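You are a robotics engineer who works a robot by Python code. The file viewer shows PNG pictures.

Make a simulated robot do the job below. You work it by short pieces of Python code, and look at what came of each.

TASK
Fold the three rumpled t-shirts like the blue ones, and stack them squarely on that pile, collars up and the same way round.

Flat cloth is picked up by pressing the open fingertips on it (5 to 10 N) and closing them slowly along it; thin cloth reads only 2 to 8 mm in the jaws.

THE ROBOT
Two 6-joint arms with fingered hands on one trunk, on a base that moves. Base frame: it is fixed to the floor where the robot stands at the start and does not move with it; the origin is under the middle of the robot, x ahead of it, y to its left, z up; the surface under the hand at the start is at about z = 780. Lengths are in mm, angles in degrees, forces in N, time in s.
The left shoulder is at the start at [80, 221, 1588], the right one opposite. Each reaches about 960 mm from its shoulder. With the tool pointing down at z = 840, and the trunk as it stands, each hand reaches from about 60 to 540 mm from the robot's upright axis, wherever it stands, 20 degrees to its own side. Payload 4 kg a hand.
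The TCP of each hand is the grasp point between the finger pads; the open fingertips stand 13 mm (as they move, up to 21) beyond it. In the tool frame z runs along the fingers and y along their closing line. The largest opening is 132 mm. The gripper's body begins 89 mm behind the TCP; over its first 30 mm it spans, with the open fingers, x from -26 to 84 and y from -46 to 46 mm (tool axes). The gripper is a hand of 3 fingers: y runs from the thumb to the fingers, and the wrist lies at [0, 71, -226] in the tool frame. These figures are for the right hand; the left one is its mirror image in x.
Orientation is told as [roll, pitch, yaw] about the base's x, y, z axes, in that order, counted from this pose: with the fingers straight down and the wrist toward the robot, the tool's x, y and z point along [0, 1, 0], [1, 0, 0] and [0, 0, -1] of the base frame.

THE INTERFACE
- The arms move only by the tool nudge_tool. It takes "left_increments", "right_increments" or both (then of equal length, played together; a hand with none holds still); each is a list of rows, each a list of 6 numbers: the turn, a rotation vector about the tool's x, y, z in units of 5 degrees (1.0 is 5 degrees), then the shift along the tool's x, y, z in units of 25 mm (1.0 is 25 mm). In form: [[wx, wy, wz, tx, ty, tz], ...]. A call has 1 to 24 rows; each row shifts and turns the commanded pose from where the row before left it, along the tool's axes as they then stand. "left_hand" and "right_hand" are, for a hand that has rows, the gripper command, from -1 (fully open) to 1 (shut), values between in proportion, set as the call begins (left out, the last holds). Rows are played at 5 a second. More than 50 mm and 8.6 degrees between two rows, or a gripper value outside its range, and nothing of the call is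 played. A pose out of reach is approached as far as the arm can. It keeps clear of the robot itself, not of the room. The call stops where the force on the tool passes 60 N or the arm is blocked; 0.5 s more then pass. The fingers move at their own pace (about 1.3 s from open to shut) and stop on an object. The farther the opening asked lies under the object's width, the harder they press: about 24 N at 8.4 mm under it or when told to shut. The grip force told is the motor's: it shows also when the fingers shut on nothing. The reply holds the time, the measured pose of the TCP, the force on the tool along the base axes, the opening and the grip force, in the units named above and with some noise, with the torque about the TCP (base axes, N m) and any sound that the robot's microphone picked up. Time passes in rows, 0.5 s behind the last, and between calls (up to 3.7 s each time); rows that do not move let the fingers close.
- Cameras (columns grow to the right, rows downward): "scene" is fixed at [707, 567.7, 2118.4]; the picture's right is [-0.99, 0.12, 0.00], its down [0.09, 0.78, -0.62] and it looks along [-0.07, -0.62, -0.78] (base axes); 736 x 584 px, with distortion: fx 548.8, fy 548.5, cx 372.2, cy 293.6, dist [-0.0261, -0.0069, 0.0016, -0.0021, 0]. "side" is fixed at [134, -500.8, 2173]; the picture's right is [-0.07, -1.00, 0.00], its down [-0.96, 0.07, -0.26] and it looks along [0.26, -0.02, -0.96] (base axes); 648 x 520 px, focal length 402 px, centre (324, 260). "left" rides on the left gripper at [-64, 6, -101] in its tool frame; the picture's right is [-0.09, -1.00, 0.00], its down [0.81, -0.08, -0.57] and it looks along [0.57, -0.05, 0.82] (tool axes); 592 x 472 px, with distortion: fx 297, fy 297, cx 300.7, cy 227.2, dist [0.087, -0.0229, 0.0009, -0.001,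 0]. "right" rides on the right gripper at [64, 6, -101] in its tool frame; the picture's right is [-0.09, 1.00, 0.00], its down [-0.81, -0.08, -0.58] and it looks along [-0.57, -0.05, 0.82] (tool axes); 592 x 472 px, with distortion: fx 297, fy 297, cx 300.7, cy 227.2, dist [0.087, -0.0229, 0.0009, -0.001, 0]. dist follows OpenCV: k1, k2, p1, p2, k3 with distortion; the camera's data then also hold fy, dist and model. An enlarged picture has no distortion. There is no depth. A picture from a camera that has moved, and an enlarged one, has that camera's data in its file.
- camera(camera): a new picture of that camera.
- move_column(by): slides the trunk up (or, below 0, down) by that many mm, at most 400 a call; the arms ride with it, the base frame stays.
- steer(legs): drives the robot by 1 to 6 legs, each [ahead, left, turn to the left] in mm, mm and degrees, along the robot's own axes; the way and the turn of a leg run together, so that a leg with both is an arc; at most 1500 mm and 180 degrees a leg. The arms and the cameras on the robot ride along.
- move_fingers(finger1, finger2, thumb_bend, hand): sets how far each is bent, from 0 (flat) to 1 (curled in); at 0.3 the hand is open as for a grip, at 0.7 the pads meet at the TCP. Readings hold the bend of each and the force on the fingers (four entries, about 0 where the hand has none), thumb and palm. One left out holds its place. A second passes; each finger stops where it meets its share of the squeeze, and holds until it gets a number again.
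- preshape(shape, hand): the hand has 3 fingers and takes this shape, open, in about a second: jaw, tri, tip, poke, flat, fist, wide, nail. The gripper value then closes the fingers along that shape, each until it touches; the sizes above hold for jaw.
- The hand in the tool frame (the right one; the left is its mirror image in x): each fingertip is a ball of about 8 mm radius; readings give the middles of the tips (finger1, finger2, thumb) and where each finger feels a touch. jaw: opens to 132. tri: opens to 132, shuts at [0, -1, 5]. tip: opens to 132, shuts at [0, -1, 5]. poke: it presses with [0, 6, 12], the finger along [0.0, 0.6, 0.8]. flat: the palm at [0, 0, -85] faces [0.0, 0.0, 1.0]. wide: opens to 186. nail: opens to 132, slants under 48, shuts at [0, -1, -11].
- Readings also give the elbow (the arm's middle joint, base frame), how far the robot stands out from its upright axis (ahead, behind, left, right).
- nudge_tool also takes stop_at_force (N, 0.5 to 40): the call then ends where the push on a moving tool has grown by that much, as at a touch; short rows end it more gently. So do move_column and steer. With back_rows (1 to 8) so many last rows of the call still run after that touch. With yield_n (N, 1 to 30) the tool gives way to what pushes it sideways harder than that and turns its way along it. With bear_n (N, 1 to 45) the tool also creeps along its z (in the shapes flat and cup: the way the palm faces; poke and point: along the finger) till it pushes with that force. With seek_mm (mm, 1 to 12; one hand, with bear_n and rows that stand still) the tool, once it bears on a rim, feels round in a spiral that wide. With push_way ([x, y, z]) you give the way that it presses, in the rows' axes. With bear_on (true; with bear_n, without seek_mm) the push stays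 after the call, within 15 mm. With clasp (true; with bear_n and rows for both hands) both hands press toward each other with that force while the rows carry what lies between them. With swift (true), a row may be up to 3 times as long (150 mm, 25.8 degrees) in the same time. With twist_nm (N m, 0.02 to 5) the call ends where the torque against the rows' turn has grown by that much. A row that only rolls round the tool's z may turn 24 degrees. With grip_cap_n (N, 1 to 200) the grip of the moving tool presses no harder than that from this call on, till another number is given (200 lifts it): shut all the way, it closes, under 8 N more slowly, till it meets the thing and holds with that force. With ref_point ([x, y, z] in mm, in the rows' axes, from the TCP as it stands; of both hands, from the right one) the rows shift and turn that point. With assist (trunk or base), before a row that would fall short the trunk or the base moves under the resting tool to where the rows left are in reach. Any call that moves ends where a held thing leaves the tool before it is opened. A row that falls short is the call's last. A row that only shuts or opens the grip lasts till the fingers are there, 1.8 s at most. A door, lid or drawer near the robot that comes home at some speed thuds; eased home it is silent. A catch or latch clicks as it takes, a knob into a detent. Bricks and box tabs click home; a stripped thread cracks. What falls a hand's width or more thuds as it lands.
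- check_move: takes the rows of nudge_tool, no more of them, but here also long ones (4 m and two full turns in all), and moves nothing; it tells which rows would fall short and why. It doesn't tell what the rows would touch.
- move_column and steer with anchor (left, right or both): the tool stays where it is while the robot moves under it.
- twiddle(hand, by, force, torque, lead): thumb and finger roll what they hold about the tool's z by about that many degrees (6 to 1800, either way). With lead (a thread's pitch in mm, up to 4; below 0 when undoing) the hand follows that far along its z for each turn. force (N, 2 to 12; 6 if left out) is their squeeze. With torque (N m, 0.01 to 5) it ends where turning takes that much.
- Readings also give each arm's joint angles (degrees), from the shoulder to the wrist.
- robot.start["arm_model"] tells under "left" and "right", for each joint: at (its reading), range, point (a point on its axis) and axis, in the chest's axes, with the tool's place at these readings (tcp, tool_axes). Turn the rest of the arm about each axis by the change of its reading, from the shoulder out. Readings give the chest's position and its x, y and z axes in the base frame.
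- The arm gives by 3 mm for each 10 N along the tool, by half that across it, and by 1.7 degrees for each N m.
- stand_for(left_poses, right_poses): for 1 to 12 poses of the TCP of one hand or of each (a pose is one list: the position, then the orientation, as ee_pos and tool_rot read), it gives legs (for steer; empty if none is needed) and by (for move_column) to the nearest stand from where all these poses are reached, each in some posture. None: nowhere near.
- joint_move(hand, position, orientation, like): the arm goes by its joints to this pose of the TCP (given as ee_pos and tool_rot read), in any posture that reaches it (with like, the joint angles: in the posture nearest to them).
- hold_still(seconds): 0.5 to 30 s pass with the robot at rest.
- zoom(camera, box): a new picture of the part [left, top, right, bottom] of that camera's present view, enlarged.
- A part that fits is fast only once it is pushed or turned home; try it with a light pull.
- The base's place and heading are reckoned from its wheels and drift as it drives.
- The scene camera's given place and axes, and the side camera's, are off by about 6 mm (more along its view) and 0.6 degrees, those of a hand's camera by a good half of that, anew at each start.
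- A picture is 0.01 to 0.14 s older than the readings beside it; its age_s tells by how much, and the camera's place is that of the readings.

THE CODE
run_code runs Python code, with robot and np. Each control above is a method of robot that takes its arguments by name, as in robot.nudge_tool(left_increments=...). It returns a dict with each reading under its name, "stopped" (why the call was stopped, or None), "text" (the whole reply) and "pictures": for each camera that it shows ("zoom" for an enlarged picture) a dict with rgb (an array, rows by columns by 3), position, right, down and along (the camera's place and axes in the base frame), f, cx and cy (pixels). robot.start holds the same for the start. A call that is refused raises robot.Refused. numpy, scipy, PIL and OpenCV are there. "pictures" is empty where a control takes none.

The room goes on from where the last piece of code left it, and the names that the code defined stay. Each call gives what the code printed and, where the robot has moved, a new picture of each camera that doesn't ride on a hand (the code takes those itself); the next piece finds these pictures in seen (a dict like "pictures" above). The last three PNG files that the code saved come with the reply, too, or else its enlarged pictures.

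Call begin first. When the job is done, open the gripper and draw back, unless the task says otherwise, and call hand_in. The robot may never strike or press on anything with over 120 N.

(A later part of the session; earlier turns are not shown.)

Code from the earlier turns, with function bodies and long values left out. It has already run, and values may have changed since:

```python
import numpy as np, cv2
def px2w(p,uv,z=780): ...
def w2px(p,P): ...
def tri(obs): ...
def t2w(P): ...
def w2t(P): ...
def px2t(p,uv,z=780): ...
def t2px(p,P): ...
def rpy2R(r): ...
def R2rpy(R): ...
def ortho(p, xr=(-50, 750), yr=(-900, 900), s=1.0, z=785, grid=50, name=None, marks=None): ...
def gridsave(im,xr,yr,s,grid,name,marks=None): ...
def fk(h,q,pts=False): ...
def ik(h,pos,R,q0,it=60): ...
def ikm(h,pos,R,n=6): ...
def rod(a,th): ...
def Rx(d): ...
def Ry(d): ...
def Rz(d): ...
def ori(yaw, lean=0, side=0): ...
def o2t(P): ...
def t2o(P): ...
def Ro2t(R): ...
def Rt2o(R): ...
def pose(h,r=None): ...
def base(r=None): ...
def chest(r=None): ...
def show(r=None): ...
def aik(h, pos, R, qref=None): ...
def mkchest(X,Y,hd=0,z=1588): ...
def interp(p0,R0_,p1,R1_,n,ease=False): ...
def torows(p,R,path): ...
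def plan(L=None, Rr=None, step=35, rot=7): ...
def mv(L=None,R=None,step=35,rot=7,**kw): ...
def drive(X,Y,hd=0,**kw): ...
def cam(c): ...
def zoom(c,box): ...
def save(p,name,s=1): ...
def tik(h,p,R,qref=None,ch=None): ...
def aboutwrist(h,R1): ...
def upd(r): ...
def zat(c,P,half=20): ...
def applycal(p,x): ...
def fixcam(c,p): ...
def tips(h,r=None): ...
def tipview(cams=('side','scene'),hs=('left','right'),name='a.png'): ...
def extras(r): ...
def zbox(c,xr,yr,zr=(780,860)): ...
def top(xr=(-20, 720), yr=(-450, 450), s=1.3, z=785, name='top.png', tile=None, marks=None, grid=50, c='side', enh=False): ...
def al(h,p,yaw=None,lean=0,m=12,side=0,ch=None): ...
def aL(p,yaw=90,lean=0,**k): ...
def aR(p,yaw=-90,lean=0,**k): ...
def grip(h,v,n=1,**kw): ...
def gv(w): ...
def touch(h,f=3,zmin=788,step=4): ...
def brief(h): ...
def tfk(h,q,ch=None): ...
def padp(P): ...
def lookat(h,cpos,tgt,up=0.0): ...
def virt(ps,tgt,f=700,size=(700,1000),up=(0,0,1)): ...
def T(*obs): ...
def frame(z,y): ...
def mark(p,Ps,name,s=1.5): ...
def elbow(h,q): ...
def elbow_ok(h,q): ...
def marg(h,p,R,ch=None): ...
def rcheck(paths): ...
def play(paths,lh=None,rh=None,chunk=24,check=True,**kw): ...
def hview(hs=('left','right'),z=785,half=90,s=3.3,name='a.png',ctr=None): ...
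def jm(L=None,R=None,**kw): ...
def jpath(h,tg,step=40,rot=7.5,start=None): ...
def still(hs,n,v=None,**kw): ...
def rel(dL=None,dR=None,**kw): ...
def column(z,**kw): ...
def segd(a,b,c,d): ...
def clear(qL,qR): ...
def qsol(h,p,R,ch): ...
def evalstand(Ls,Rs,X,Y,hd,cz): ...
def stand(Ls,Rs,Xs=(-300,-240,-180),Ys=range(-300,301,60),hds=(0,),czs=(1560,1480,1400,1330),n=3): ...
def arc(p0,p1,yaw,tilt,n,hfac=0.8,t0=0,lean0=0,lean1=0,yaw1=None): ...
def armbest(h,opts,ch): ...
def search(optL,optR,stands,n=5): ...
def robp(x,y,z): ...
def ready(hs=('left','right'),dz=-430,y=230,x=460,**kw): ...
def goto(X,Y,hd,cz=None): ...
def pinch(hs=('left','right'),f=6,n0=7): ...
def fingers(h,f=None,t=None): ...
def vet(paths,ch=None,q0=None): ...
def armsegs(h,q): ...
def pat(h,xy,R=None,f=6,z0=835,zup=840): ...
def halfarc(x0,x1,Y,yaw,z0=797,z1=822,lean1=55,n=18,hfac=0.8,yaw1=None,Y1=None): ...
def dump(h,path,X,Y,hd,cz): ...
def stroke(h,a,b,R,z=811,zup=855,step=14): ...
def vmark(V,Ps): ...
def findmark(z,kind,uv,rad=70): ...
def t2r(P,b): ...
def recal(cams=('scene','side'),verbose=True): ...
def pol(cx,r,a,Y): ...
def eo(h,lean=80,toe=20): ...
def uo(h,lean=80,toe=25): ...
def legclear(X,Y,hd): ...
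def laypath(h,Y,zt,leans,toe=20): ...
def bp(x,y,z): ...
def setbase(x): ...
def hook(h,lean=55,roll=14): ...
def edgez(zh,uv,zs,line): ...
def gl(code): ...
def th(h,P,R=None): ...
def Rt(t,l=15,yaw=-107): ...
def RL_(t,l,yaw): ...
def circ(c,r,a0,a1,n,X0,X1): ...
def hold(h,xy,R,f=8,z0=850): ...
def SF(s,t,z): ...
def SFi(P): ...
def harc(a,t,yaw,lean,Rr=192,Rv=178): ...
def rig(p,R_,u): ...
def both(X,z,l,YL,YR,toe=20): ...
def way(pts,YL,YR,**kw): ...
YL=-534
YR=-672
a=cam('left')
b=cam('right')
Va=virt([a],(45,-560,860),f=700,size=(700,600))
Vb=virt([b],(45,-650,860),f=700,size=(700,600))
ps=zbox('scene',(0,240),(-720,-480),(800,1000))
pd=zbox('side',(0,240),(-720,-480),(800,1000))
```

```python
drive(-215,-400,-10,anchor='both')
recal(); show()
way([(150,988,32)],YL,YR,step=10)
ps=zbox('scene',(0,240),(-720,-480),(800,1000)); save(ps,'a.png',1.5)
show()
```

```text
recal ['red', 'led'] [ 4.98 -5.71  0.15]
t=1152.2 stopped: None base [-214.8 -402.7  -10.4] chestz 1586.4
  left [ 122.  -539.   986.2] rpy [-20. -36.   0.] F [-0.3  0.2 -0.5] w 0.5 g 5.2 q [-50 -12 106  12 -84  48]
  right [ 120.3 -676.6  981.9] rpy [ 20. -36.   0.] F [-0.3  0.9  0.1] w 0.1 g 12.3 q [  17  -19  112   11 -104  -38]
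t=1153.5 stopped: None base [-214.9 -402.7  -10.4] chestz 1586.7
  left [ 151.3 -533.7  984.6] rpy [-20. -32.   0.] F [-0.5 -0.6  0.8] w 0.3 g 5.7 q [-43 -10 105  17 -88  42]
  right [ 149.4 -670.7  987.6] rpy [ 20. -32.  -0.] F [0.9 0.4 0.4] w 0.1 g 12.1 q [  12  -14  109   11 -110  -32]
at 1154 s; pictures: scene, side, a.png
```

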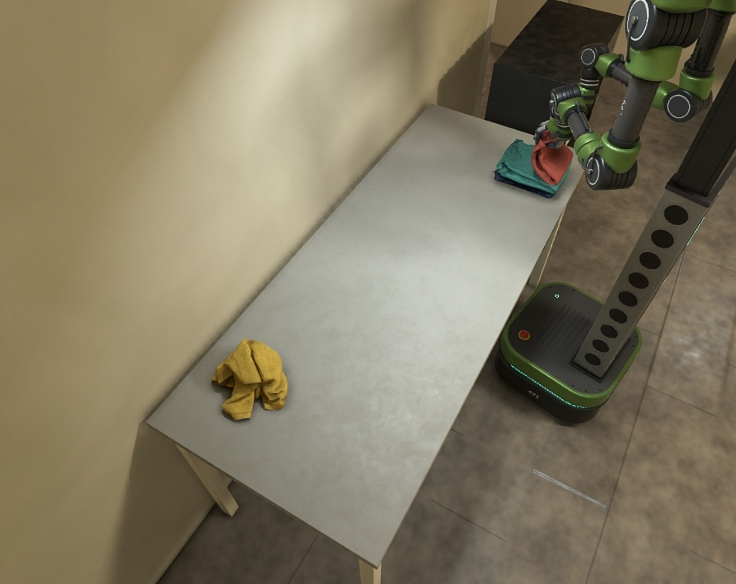

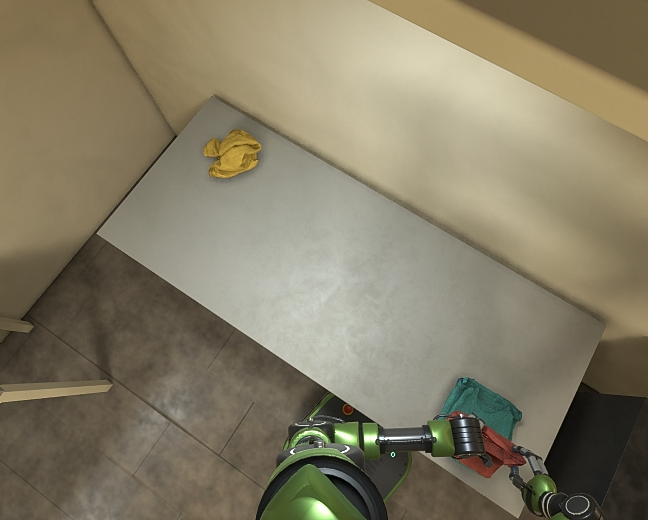

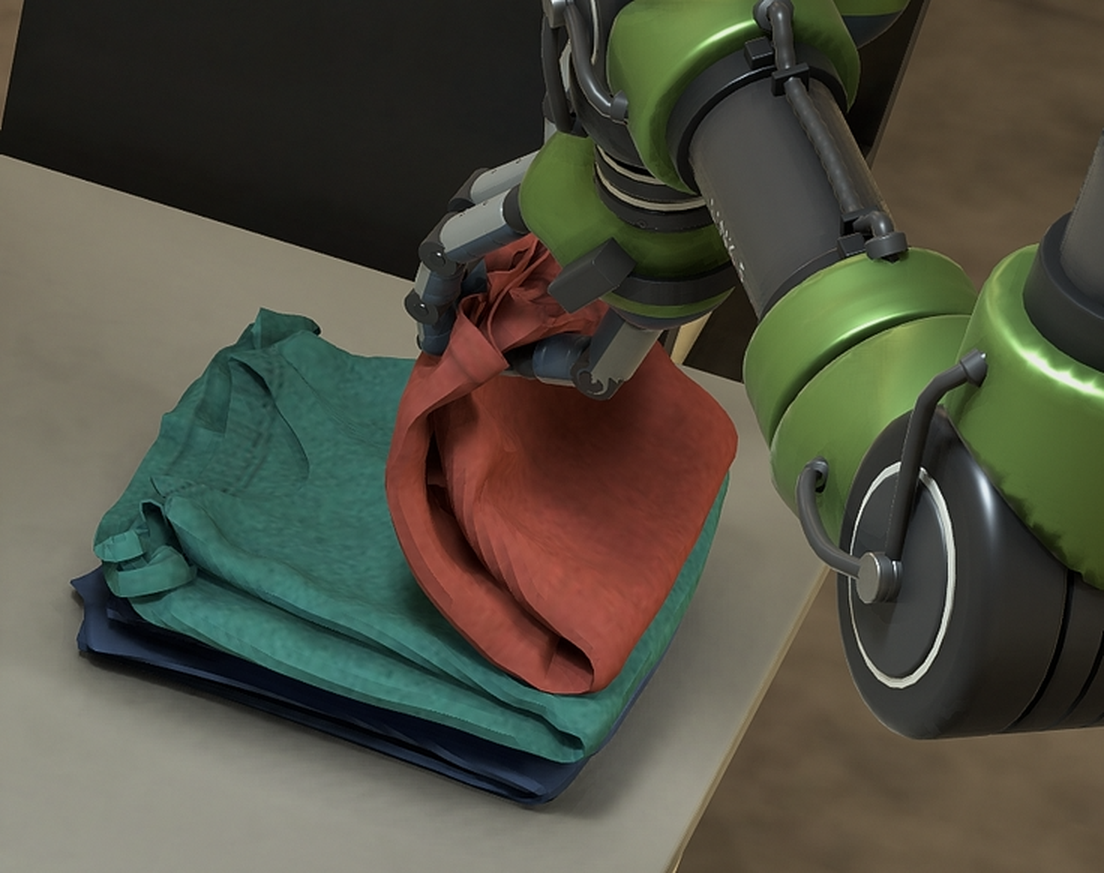

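```python
print(px2t(ps,(605/1.5,685/1.5),862).round(),px2t(ps,(737/1.5,435/1.5),862).round())
way([(148,970,30),(166,944,24),(192,911,14)],YL,YR,step=10)
ps=zbox('scene',(0,300),(-720,-480),(800,950)); save(ps,'a.png',1.5)
show()
```

```text
[  49. -502.  862.] [  51. -693.  862.]
t=1156.7 stopped: None base [-214.8 -402.7  -10.4] chestz 1585.8
  left [ 191.  -533.8  913.9] rpy [-20. -14.  -0.] F [-0.6 -0.4 -0.3] w 0.3 g 5.5 q [-30   3  80  29 -94  30]
  right [ 193.  -674.2  911.8] rpy [ 20. -14.   0.] F [ 0.8 -0.   0.6] w 0.1 g 11.6 q [   7    4   79    8 -113  -25]
at 1157 s; pictures: scene, side, a.png
```

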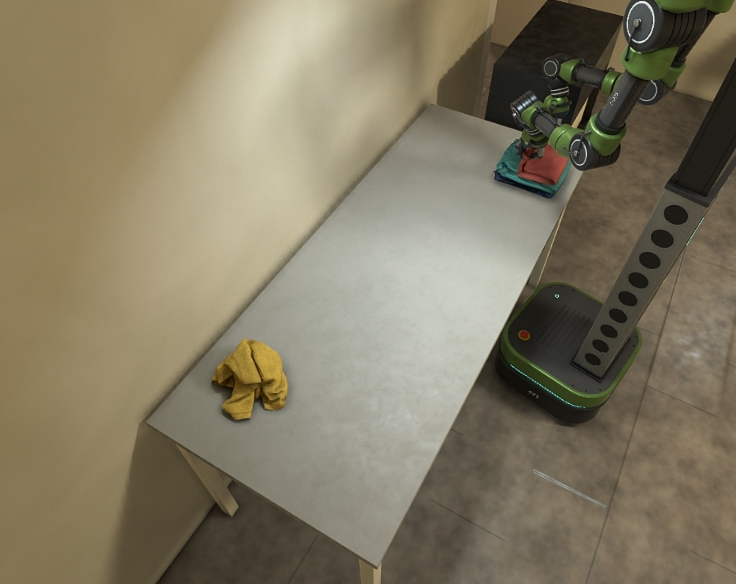

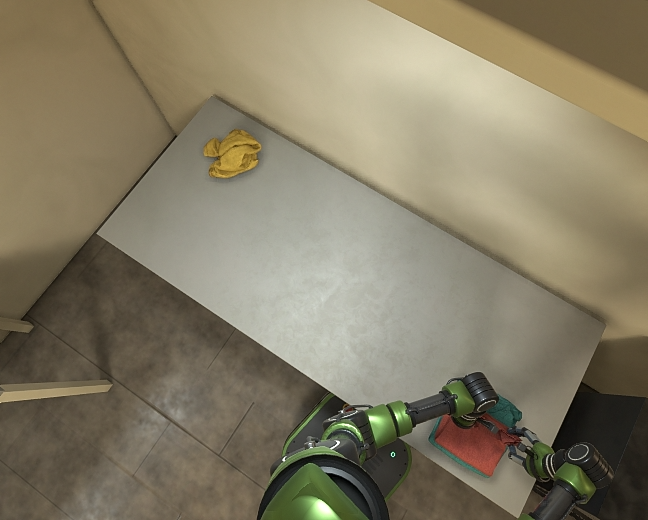

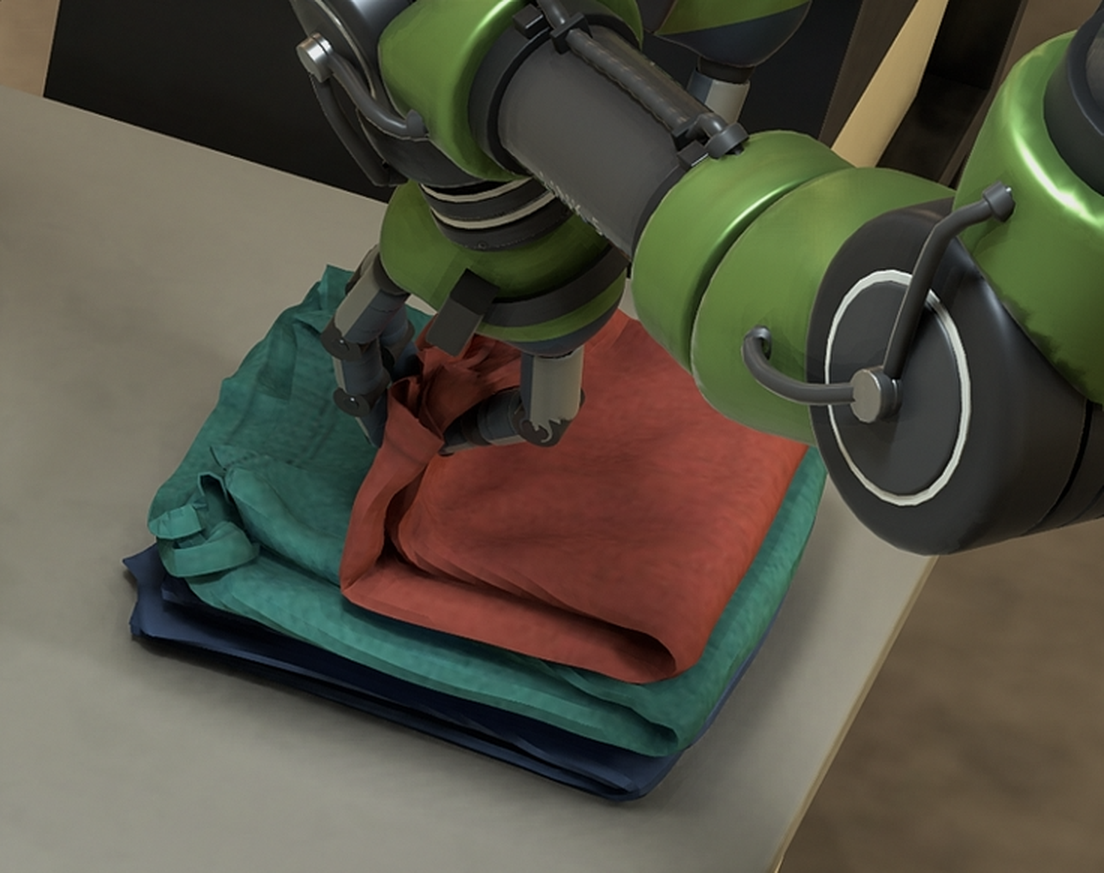

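```python
top(xr=(0,330),yr=(-760,-440),s=2.4,name='c.png',grid=25,z=860)
print(px2t(ps,(697/1.5,665/1.5),862).round(),px2t(ps,(345/1.5,595/1.5),850).round())
for X,z,l in[(205,895,9),(212,886,6),(215,884,4),(215,880,2),(215,876,0)]:
    a,b=both(X,z,l,YL,YR); print(X,z,l,evalstand([a],[b],*base()[:3],1586))
```

```text
[  51. -506.  862.] [ 188. -493.  850.]
205 895 9 (np.float64(1.400645495194695), np.float64(46.23648187627742))
212 886 6 (np.float64(1.991974370625286), np.float64(46.23913073474584))
215 884 4 (np.float64(1.7648819989530864), np.float64(46.240638238481296))
215 880 2 (np.float64(1.9382135647674232), np.float64(46.241702834344466))
215 876 0 (np.float64(2.395623933002881), np.float64(46.24277176130737))
at 1159 s; pictures: c.png
```

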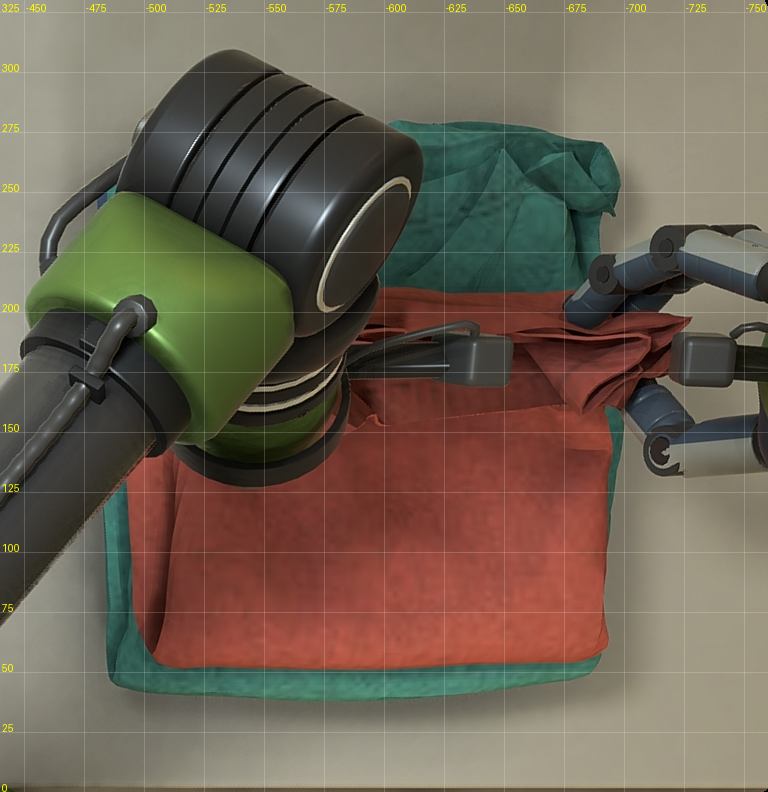

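```python
way([(208,897,9),(219,885,4),(223,880,1)],YL,YR,step=8)
show()
fingers('left',f=0.33,t=0.68); fingers('right',f=0.33,t=0.68)
show()
ps=zbox('scene',(0,300),(-720,-480),(800,950)); save(ps,'a.png',1.5)
top(xr=(0,330),yr=(-760,-440),s=2.4,name='c.png',grid=25,z=860)
```

```text
t=1161.5 stopped: None base [-214.9 -402.7  -10.4] chestz 1585.9
  left [ 221.4 -534.3  878.4] rpy [-20.  -1.   0.] F [ 0.5 -0.1  0.5] w 0.3 g 4.8 q [-24  17  54  35 -97  23]
  right [ 222.4 -671.3  879. ] rpy [20. -1. -0.] F [ 0.  -0.9 -0.1] w 0.1 g 11.7 q [   3   20   50    6 -112  -21]
t=1165.3 stopped: None base [-214.9 -402.7  -10.4] chestz 1585.8
  left [ 222.5 -534.6  879.1] rpy [-20.  -1.   0.] F [0.  0.1 0.9] w 67.8 g 0.0 q [-24  17  54  35 -97  23]
  right [ 223.3 -671.9  880.8] rpy [20. -1. -0.] F [-0.  -0.8  0.4] w 59.2 g 0.0 q [   3   20   50    7 -112  -21]
at 1166 s; pictures: scene, side, a.png, c.png
```

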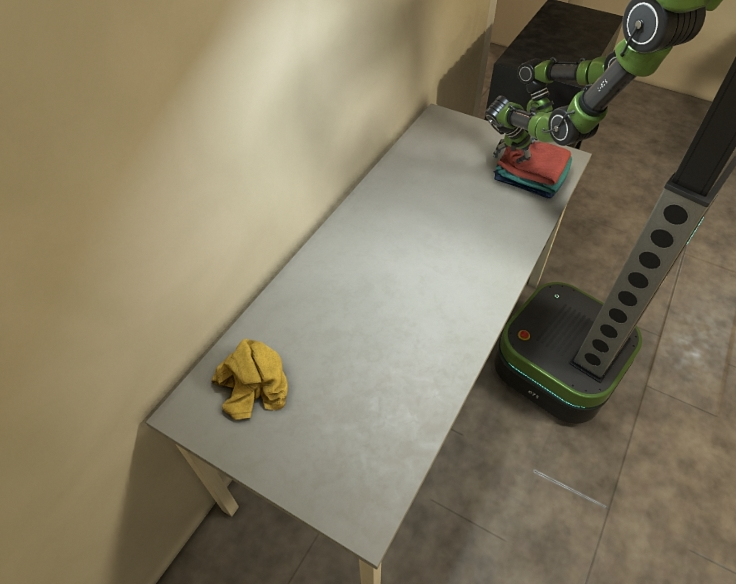

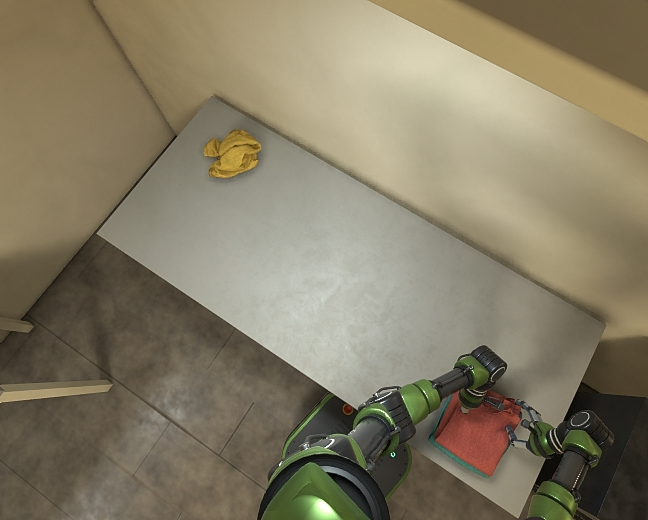

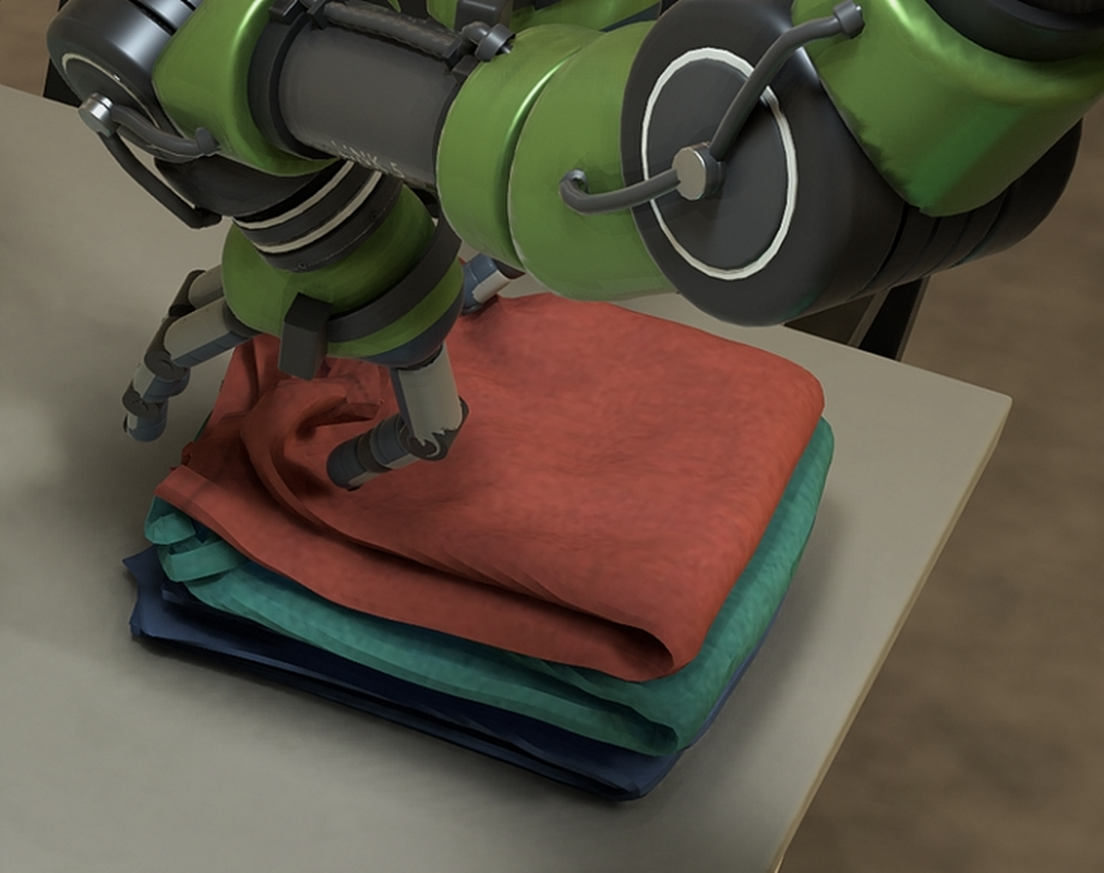

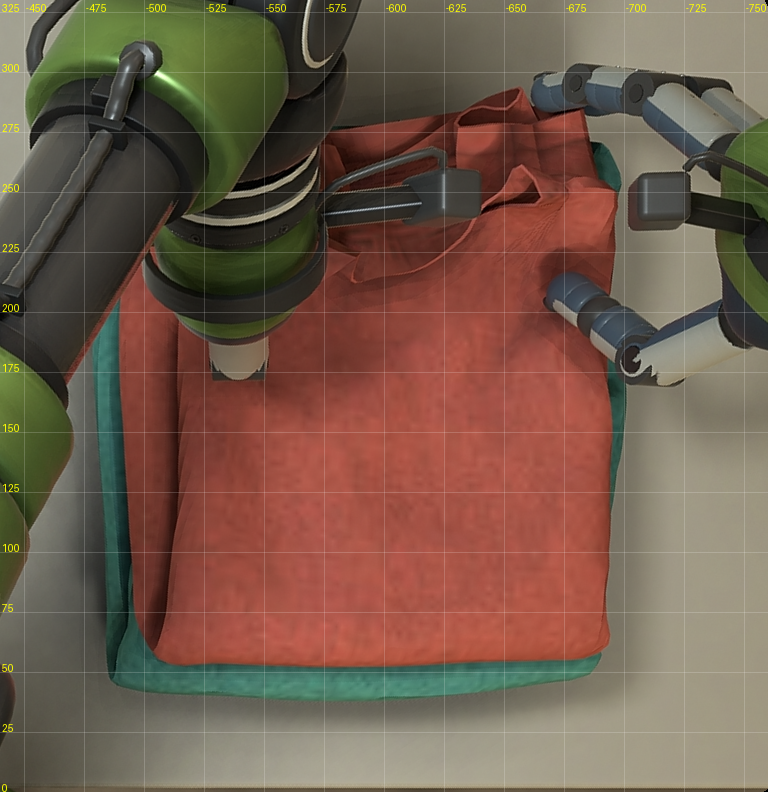

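```python
way([(230,886,4),(250,886,8),(272,888,12),(280,915,22),(250,980,36)],YL,YR,step=10)
ps=zbox('scene',(0,300),(-720,-480),(800,950)); save(ps,'a.png',1.5)
show()
goto(-450,-300,-10)
top(xr=(0,330),yr=(-760,-440),s=2.4,name='c.png',grid=25,z=860)
```

```text
t=1167.6 stopped: stopped in row 4 (right hand): the held thing left the tool; the commanded pose is now the measured one base [-214.9 -402.7  -10.4] chestz 1586.8
  left [ 233.8 -532.9  886.3] rpy [-20.  -4.   0.] F [0.8 0.1 0.4] w 67.8 g 0.0 q [-24  16  58  33 -96  22]
  right [ 233.4 -671.9  883.7] rpy [20. -4. -0.] F [-0.6  0.1  0.4] w 67.3 g 0.0 q [   4   19   53    7 -111  -22]
Traceback (most recent call last):
  File "code220", line 1, in <module>
    way([(230,886,4),(250,886,8),(272,888,12),(280,915,22),(250,980,36)],YL,YR,step=10)
    ~~~^^^^^^^^^^^^^^^^^^^^^^^^^^^^^^^^^^^^^^^^^^^^^^^^^^^^^^^^^^^^^^^^^^^^^^^^^^^^^^^^
  File "code208", line 4, in way
    return mv(L=[w[0] for w in W],R=[w[1] for w in W],**kw)
  File "code32", line 50, in play
    show(); raise Exception('stopped '+str(r['stopped']))
            ^^^^^^^^^^^^^^^^^^^^^^^^^^^^^^^^^^^^^^^^^^^^^
Exception: stopped stopped in row 4 (right hand): the held thing left the tool; the commanded pose is now the measured one
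at 1168 s; pictures: scene, side
```

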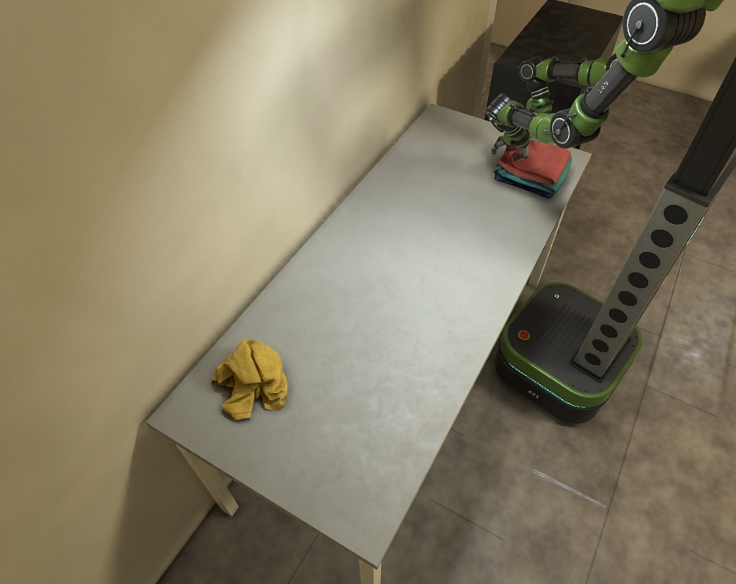

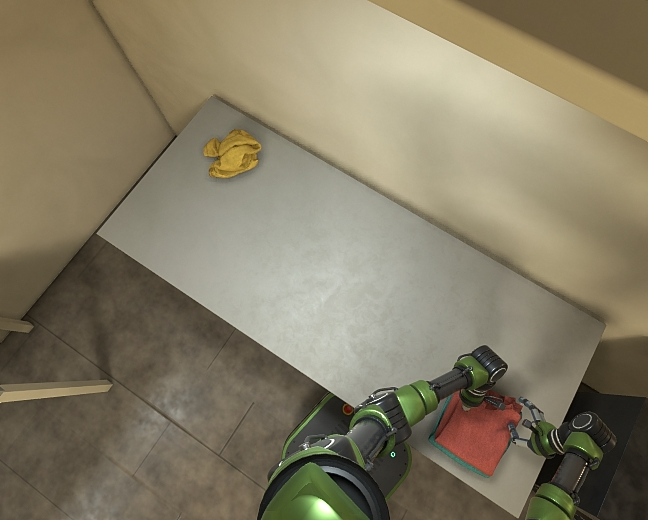

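```python
def way2(pts,YL,YR,**kw):
    for p in pts:
        for k in range(3):
            try: way([p],YL,YR,**kw); break
            except Exception as e:
                if 'left the tool' not in str(e): raise
way2([(252,886,8),(274,888,12),(282,915,22),(250,980,36)],YL,YR,step=10)
show()
goto(-450,-300,-10)
ps=zbox('scene',(0,300),(-720,-480),(800,900)); save(ps,'a.png',1.5)
top(xr=(0,330),yr=(-760,-440),s=2.4,name='c.png',grid=25,z=860)
```

```text
t=1175.6 stopped: None base [-214.9 -402.7  -10.4] chestz 1587.6
  left [ 248.3 -534.5  980.8] rpy [-20. -36.   0.] F [-0.1  0.2  0.4] w 67.8 g 0.1 q [-33  -1  95  15 -87  30]
  right [ 248.8 -672.2  979.3] rpy [ 20. -36.  -0.] F [ 0.6 -0.4  0. ] w 67.4 g 0.0 q [   7   -2   95   13 -103  -28]
at 1178 s; pictures: scene, side, a.png, c.png
```

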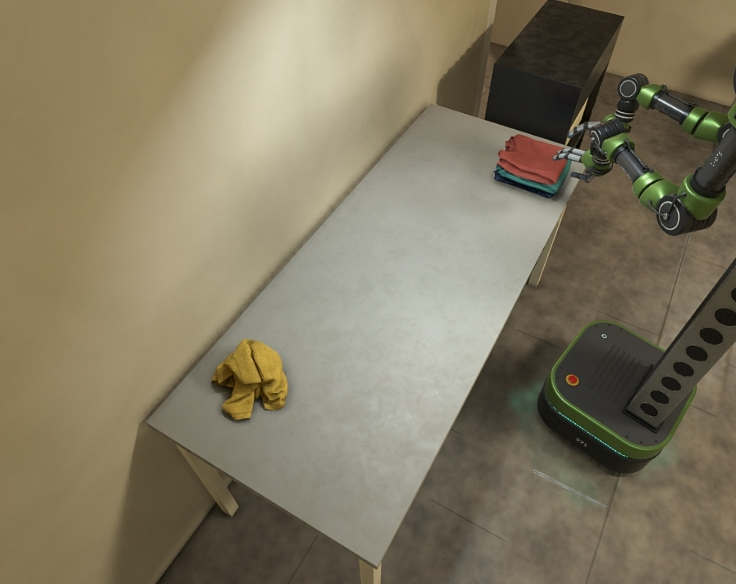

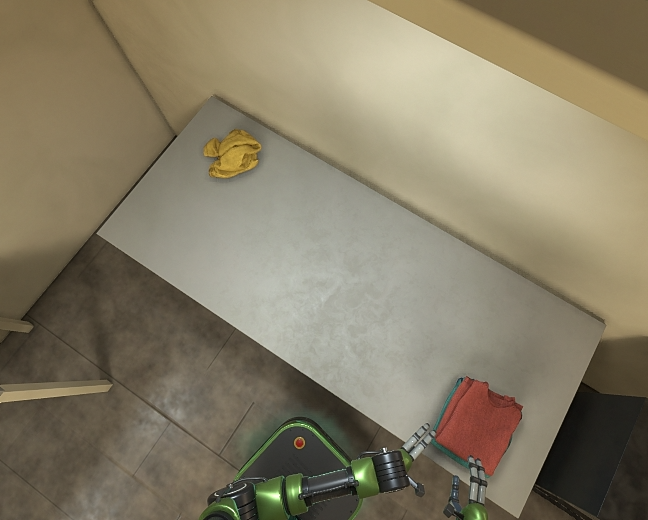

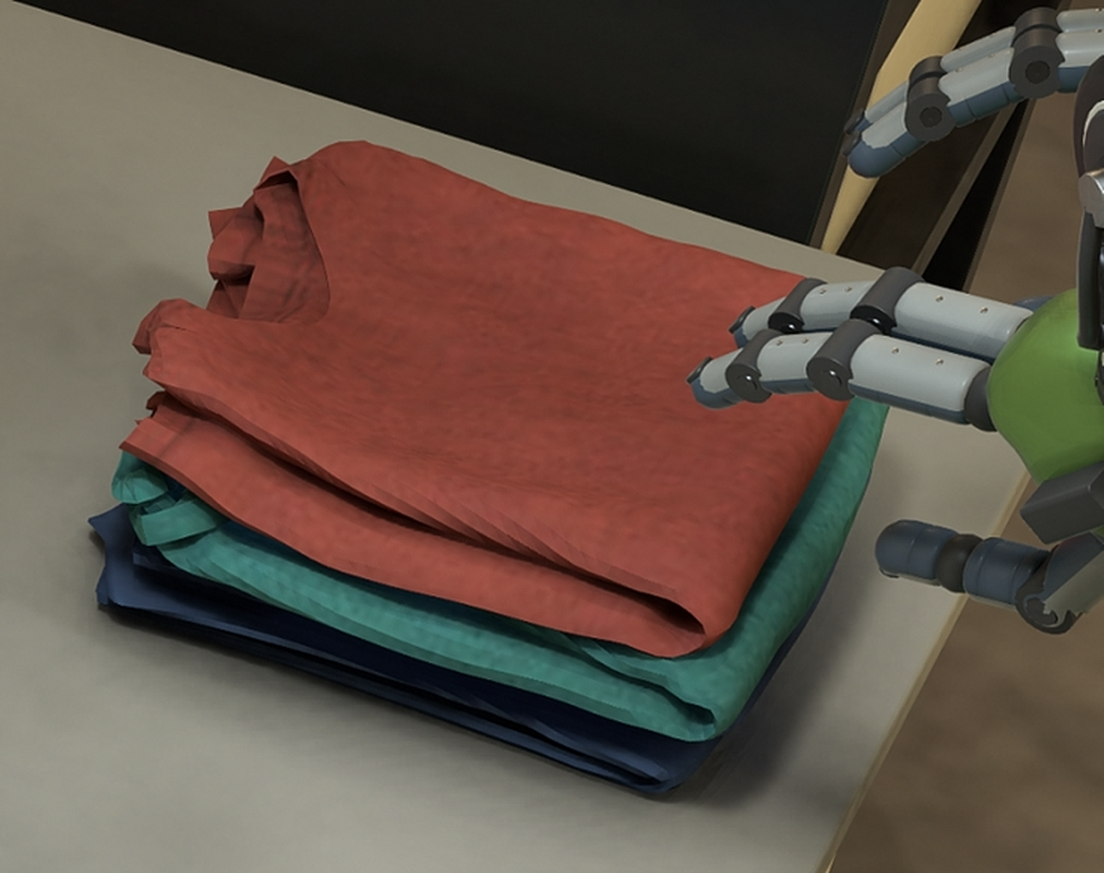

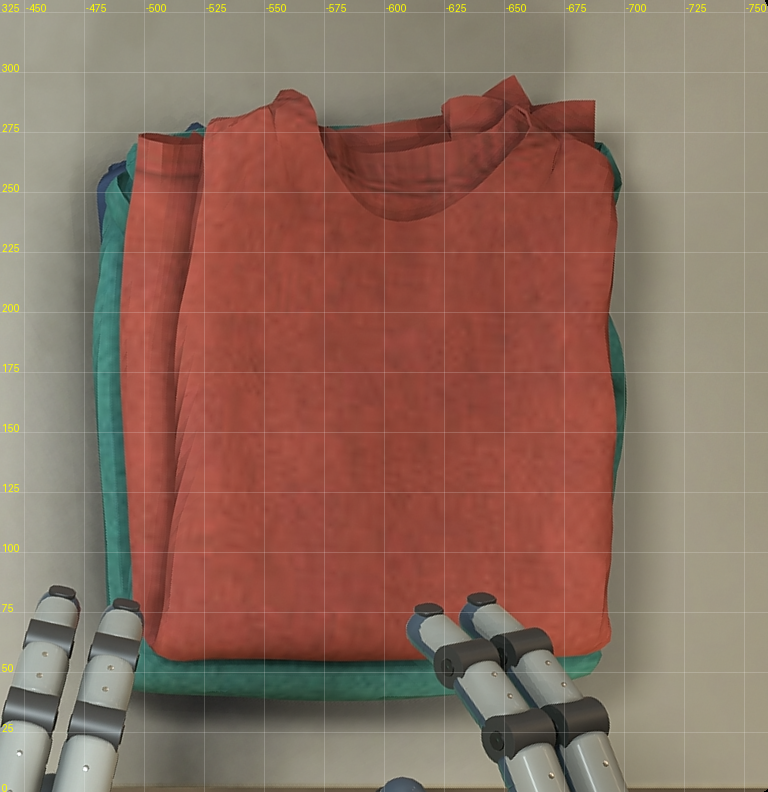

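```python
goto(-520,-150,0)
ps=zbox('scene',(20,300),(-710,-480),(800,900)); save(ps,'a.png',1.5)
pd=zbox('side',(20,300),(-710,-480),(800,900)); save(pd,'b.png',1.5)
```

```text
at 1180 s; pictures: scene, side, a.png, b.png
```

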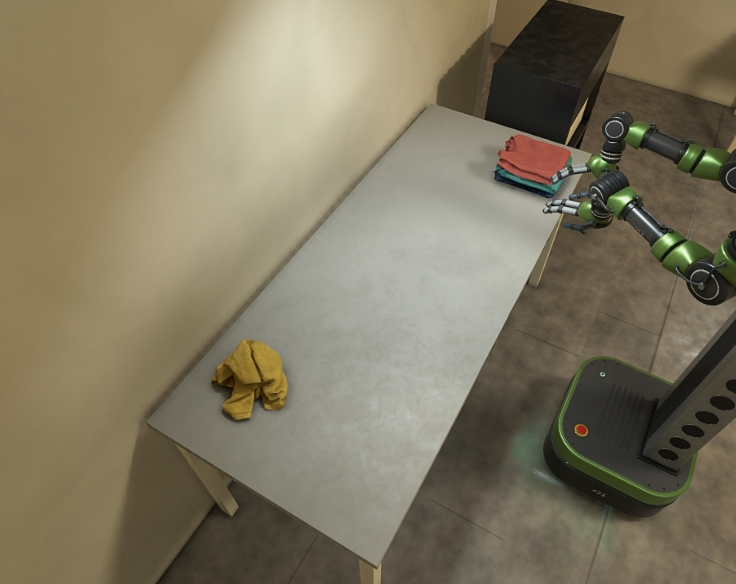

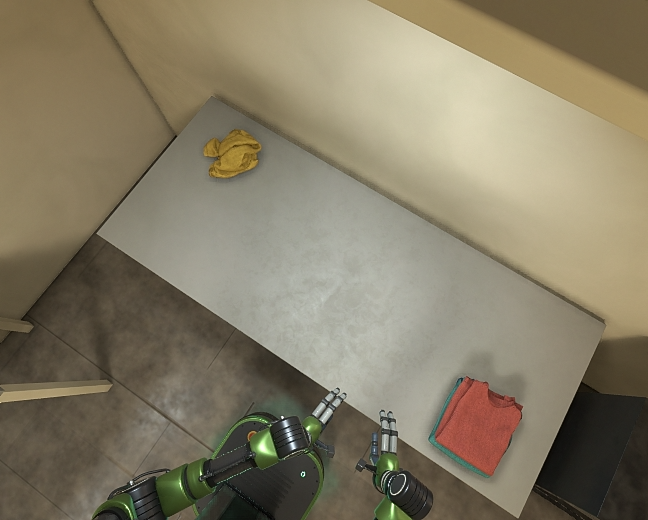

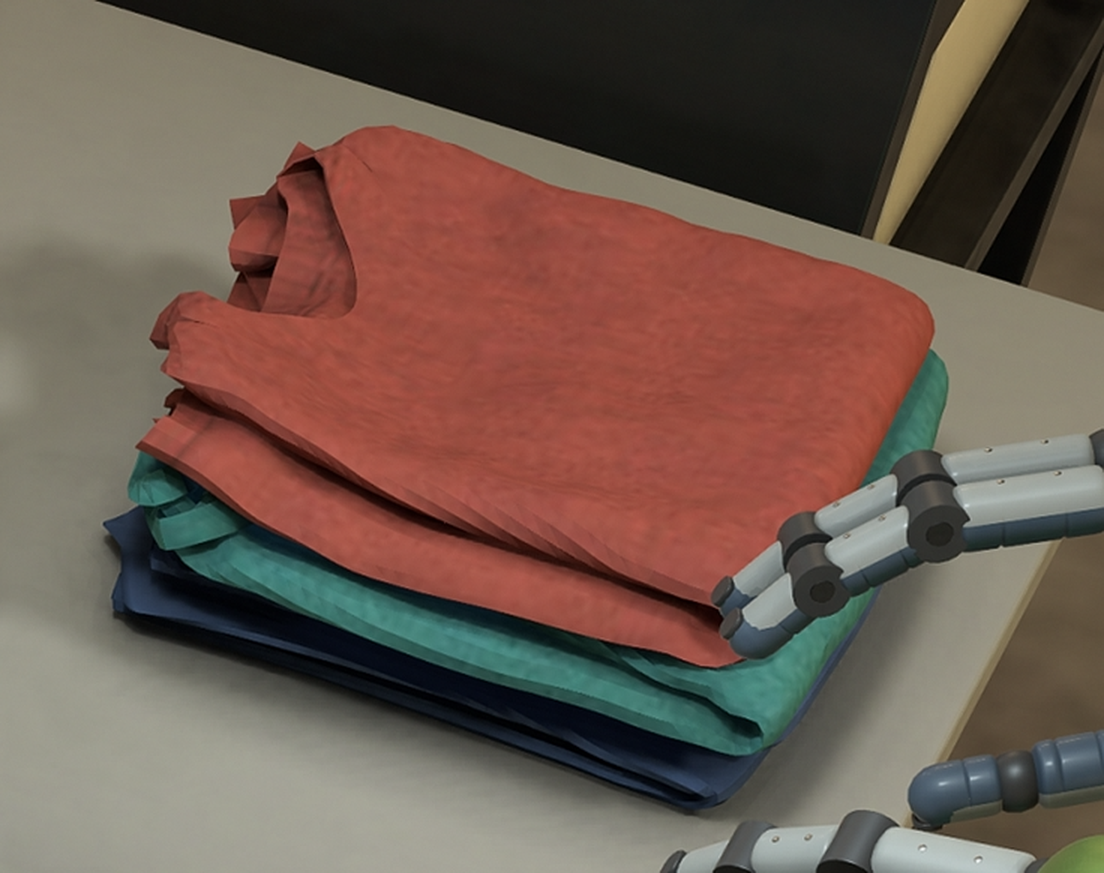

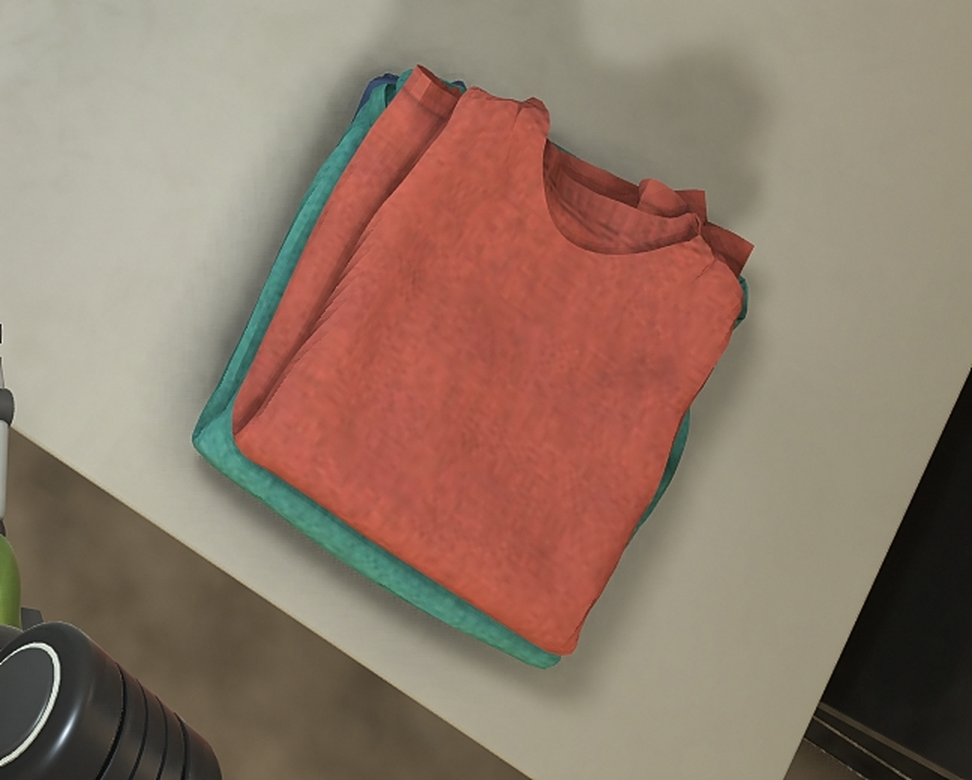

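```python
def T2(a,b): return T((ps,np.array(a)/1.5),(pd,np.array(b)/1.5))
T2((354,300),(605,253)); T2((163,368),(470,88)); T2((137,445),(418,66)); T2((325,152),(698,236)); T2((932,325),(572,652)); T2((301,142),(753,246)); T2((105,523),(460,82))
```

```text
[ 244. -629.  848.] [0.8 0.8]
[ 276. -521.  878.] [0.8 0.8]
[ 273. -498.  863.] [0.5 0.5]
[ 271. -650.  886.] [1.1 1.1]
[  62. -693.  862.] [1.6 1.6]
[ 287. -687.  861.] [0. 0.]
[ 291. -543.  791.] [0.3 0.3]
at 1180 s; pictures: none, as the robot has not moved
```

```python
mv(L=[((30,-40,1020),eo('left',40))],R=[((30,-260,1020),eo('right',40))])
jm(L=((30,-20,1020),ori(90,30)),R=((30,-280,1020),ori(-90,30)),lh=gv(16),rh=gv(16))
goto(-250,-430,-12)
recal()
RL1=ori(90,6,-4); RR1=ori(-90,6,4)
for cz in (1588,1520,1480): print(cz,evalstand([((250,-528,850),RL1)],[((250,-672,850),RR1)],*base()[:3],cz))
print(legclear(*base()[:3]))
```

```text
recal ['red', 'led'] [-4.02  0.47 -0.43]
1588 (np.float64(38.37953143704701), np.float64(75.3337425883681))
1520 (np.float64(27.57318633814839), np.float64(75.32488067900212))
1480 (np.float64(22.268971205981117), np.float64(75.32203077049047))
77.30064367345278
at 1190 s; pictures: scene, side, 1578_zoom.png
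```

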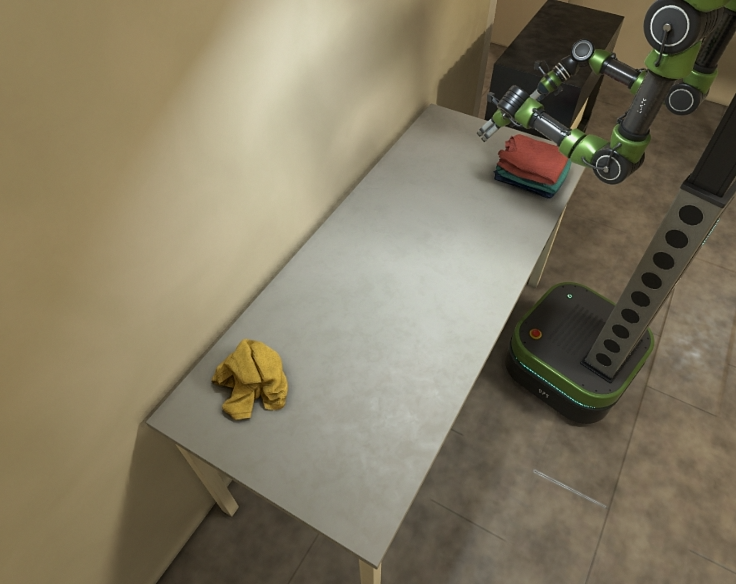

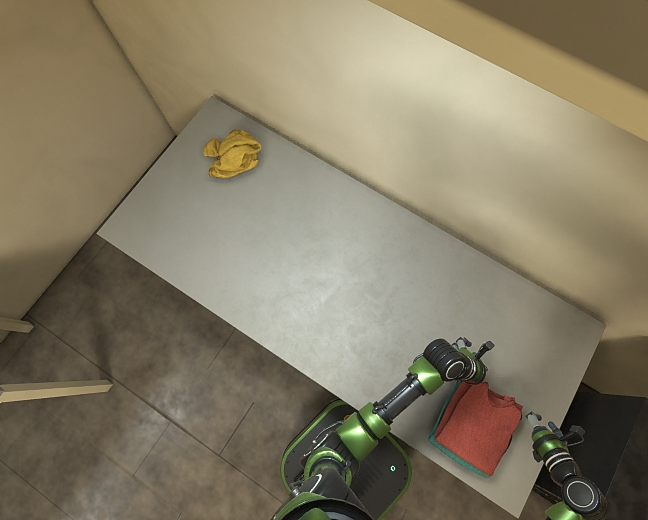

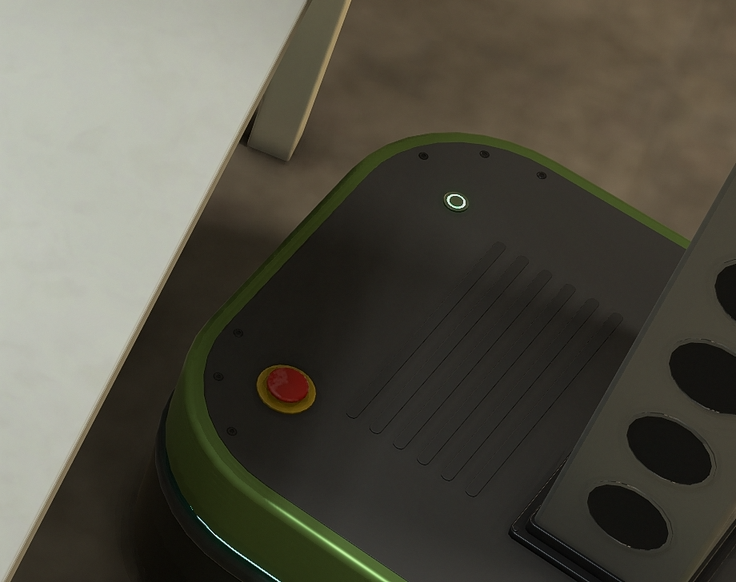

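```python
column(1560)
mv(L=[((250,-530,930),RL1)],R=[((250,-670,930),RR1)])
mv(L=[((250,-530,880),RL1)],R=[((250,-670,880),RR1)],step=15)
mv(L=[((250,-530,835),RL1)],R=[((250,-670,835),RR1)],step=5,stop_at_force=6)
show()
mv(L=[((250,-530,950),RL1)],R=[((250,-670,950),RR1)],step=20)
mv(L=[((200,-400,1000),ori(90,30))],R=[((200,-700,1000),ori(-90,30))])
goto(-450,-150,0)
ps=zbox('scene',(20,300),(-710,-480),(800,900)); save(ps,'a.png',1.5)
pd=zbox('side',(20,300),(-710,-480),(800,900)); save(pd,'b.png',1.5)
```

```text
t=1196.2 stopped: stopped in row 9 (left hand): the force on the tool changed by as much as was asked; the commanded pose now lies on the row's line, as far along as the tool got base [-256.7 -427.   -12.1] chestz 1560.9
  left [ 251.6 -530.7  851.4] rpy [-7.  4. 90.] F [-0.1  0.9  4.6] w 15.2 g 0.0 q [-19   9  65  44 -53  98]
  right [ 251.  -669.   850.5] rpy [  6.   4. -90.] F [-0.3 -0.1  1.6] w 15.4 g 0.0 q [  0  18  54  45 -81  64]
at 1203 s; pictures: scene, side, a.png, b.png
```

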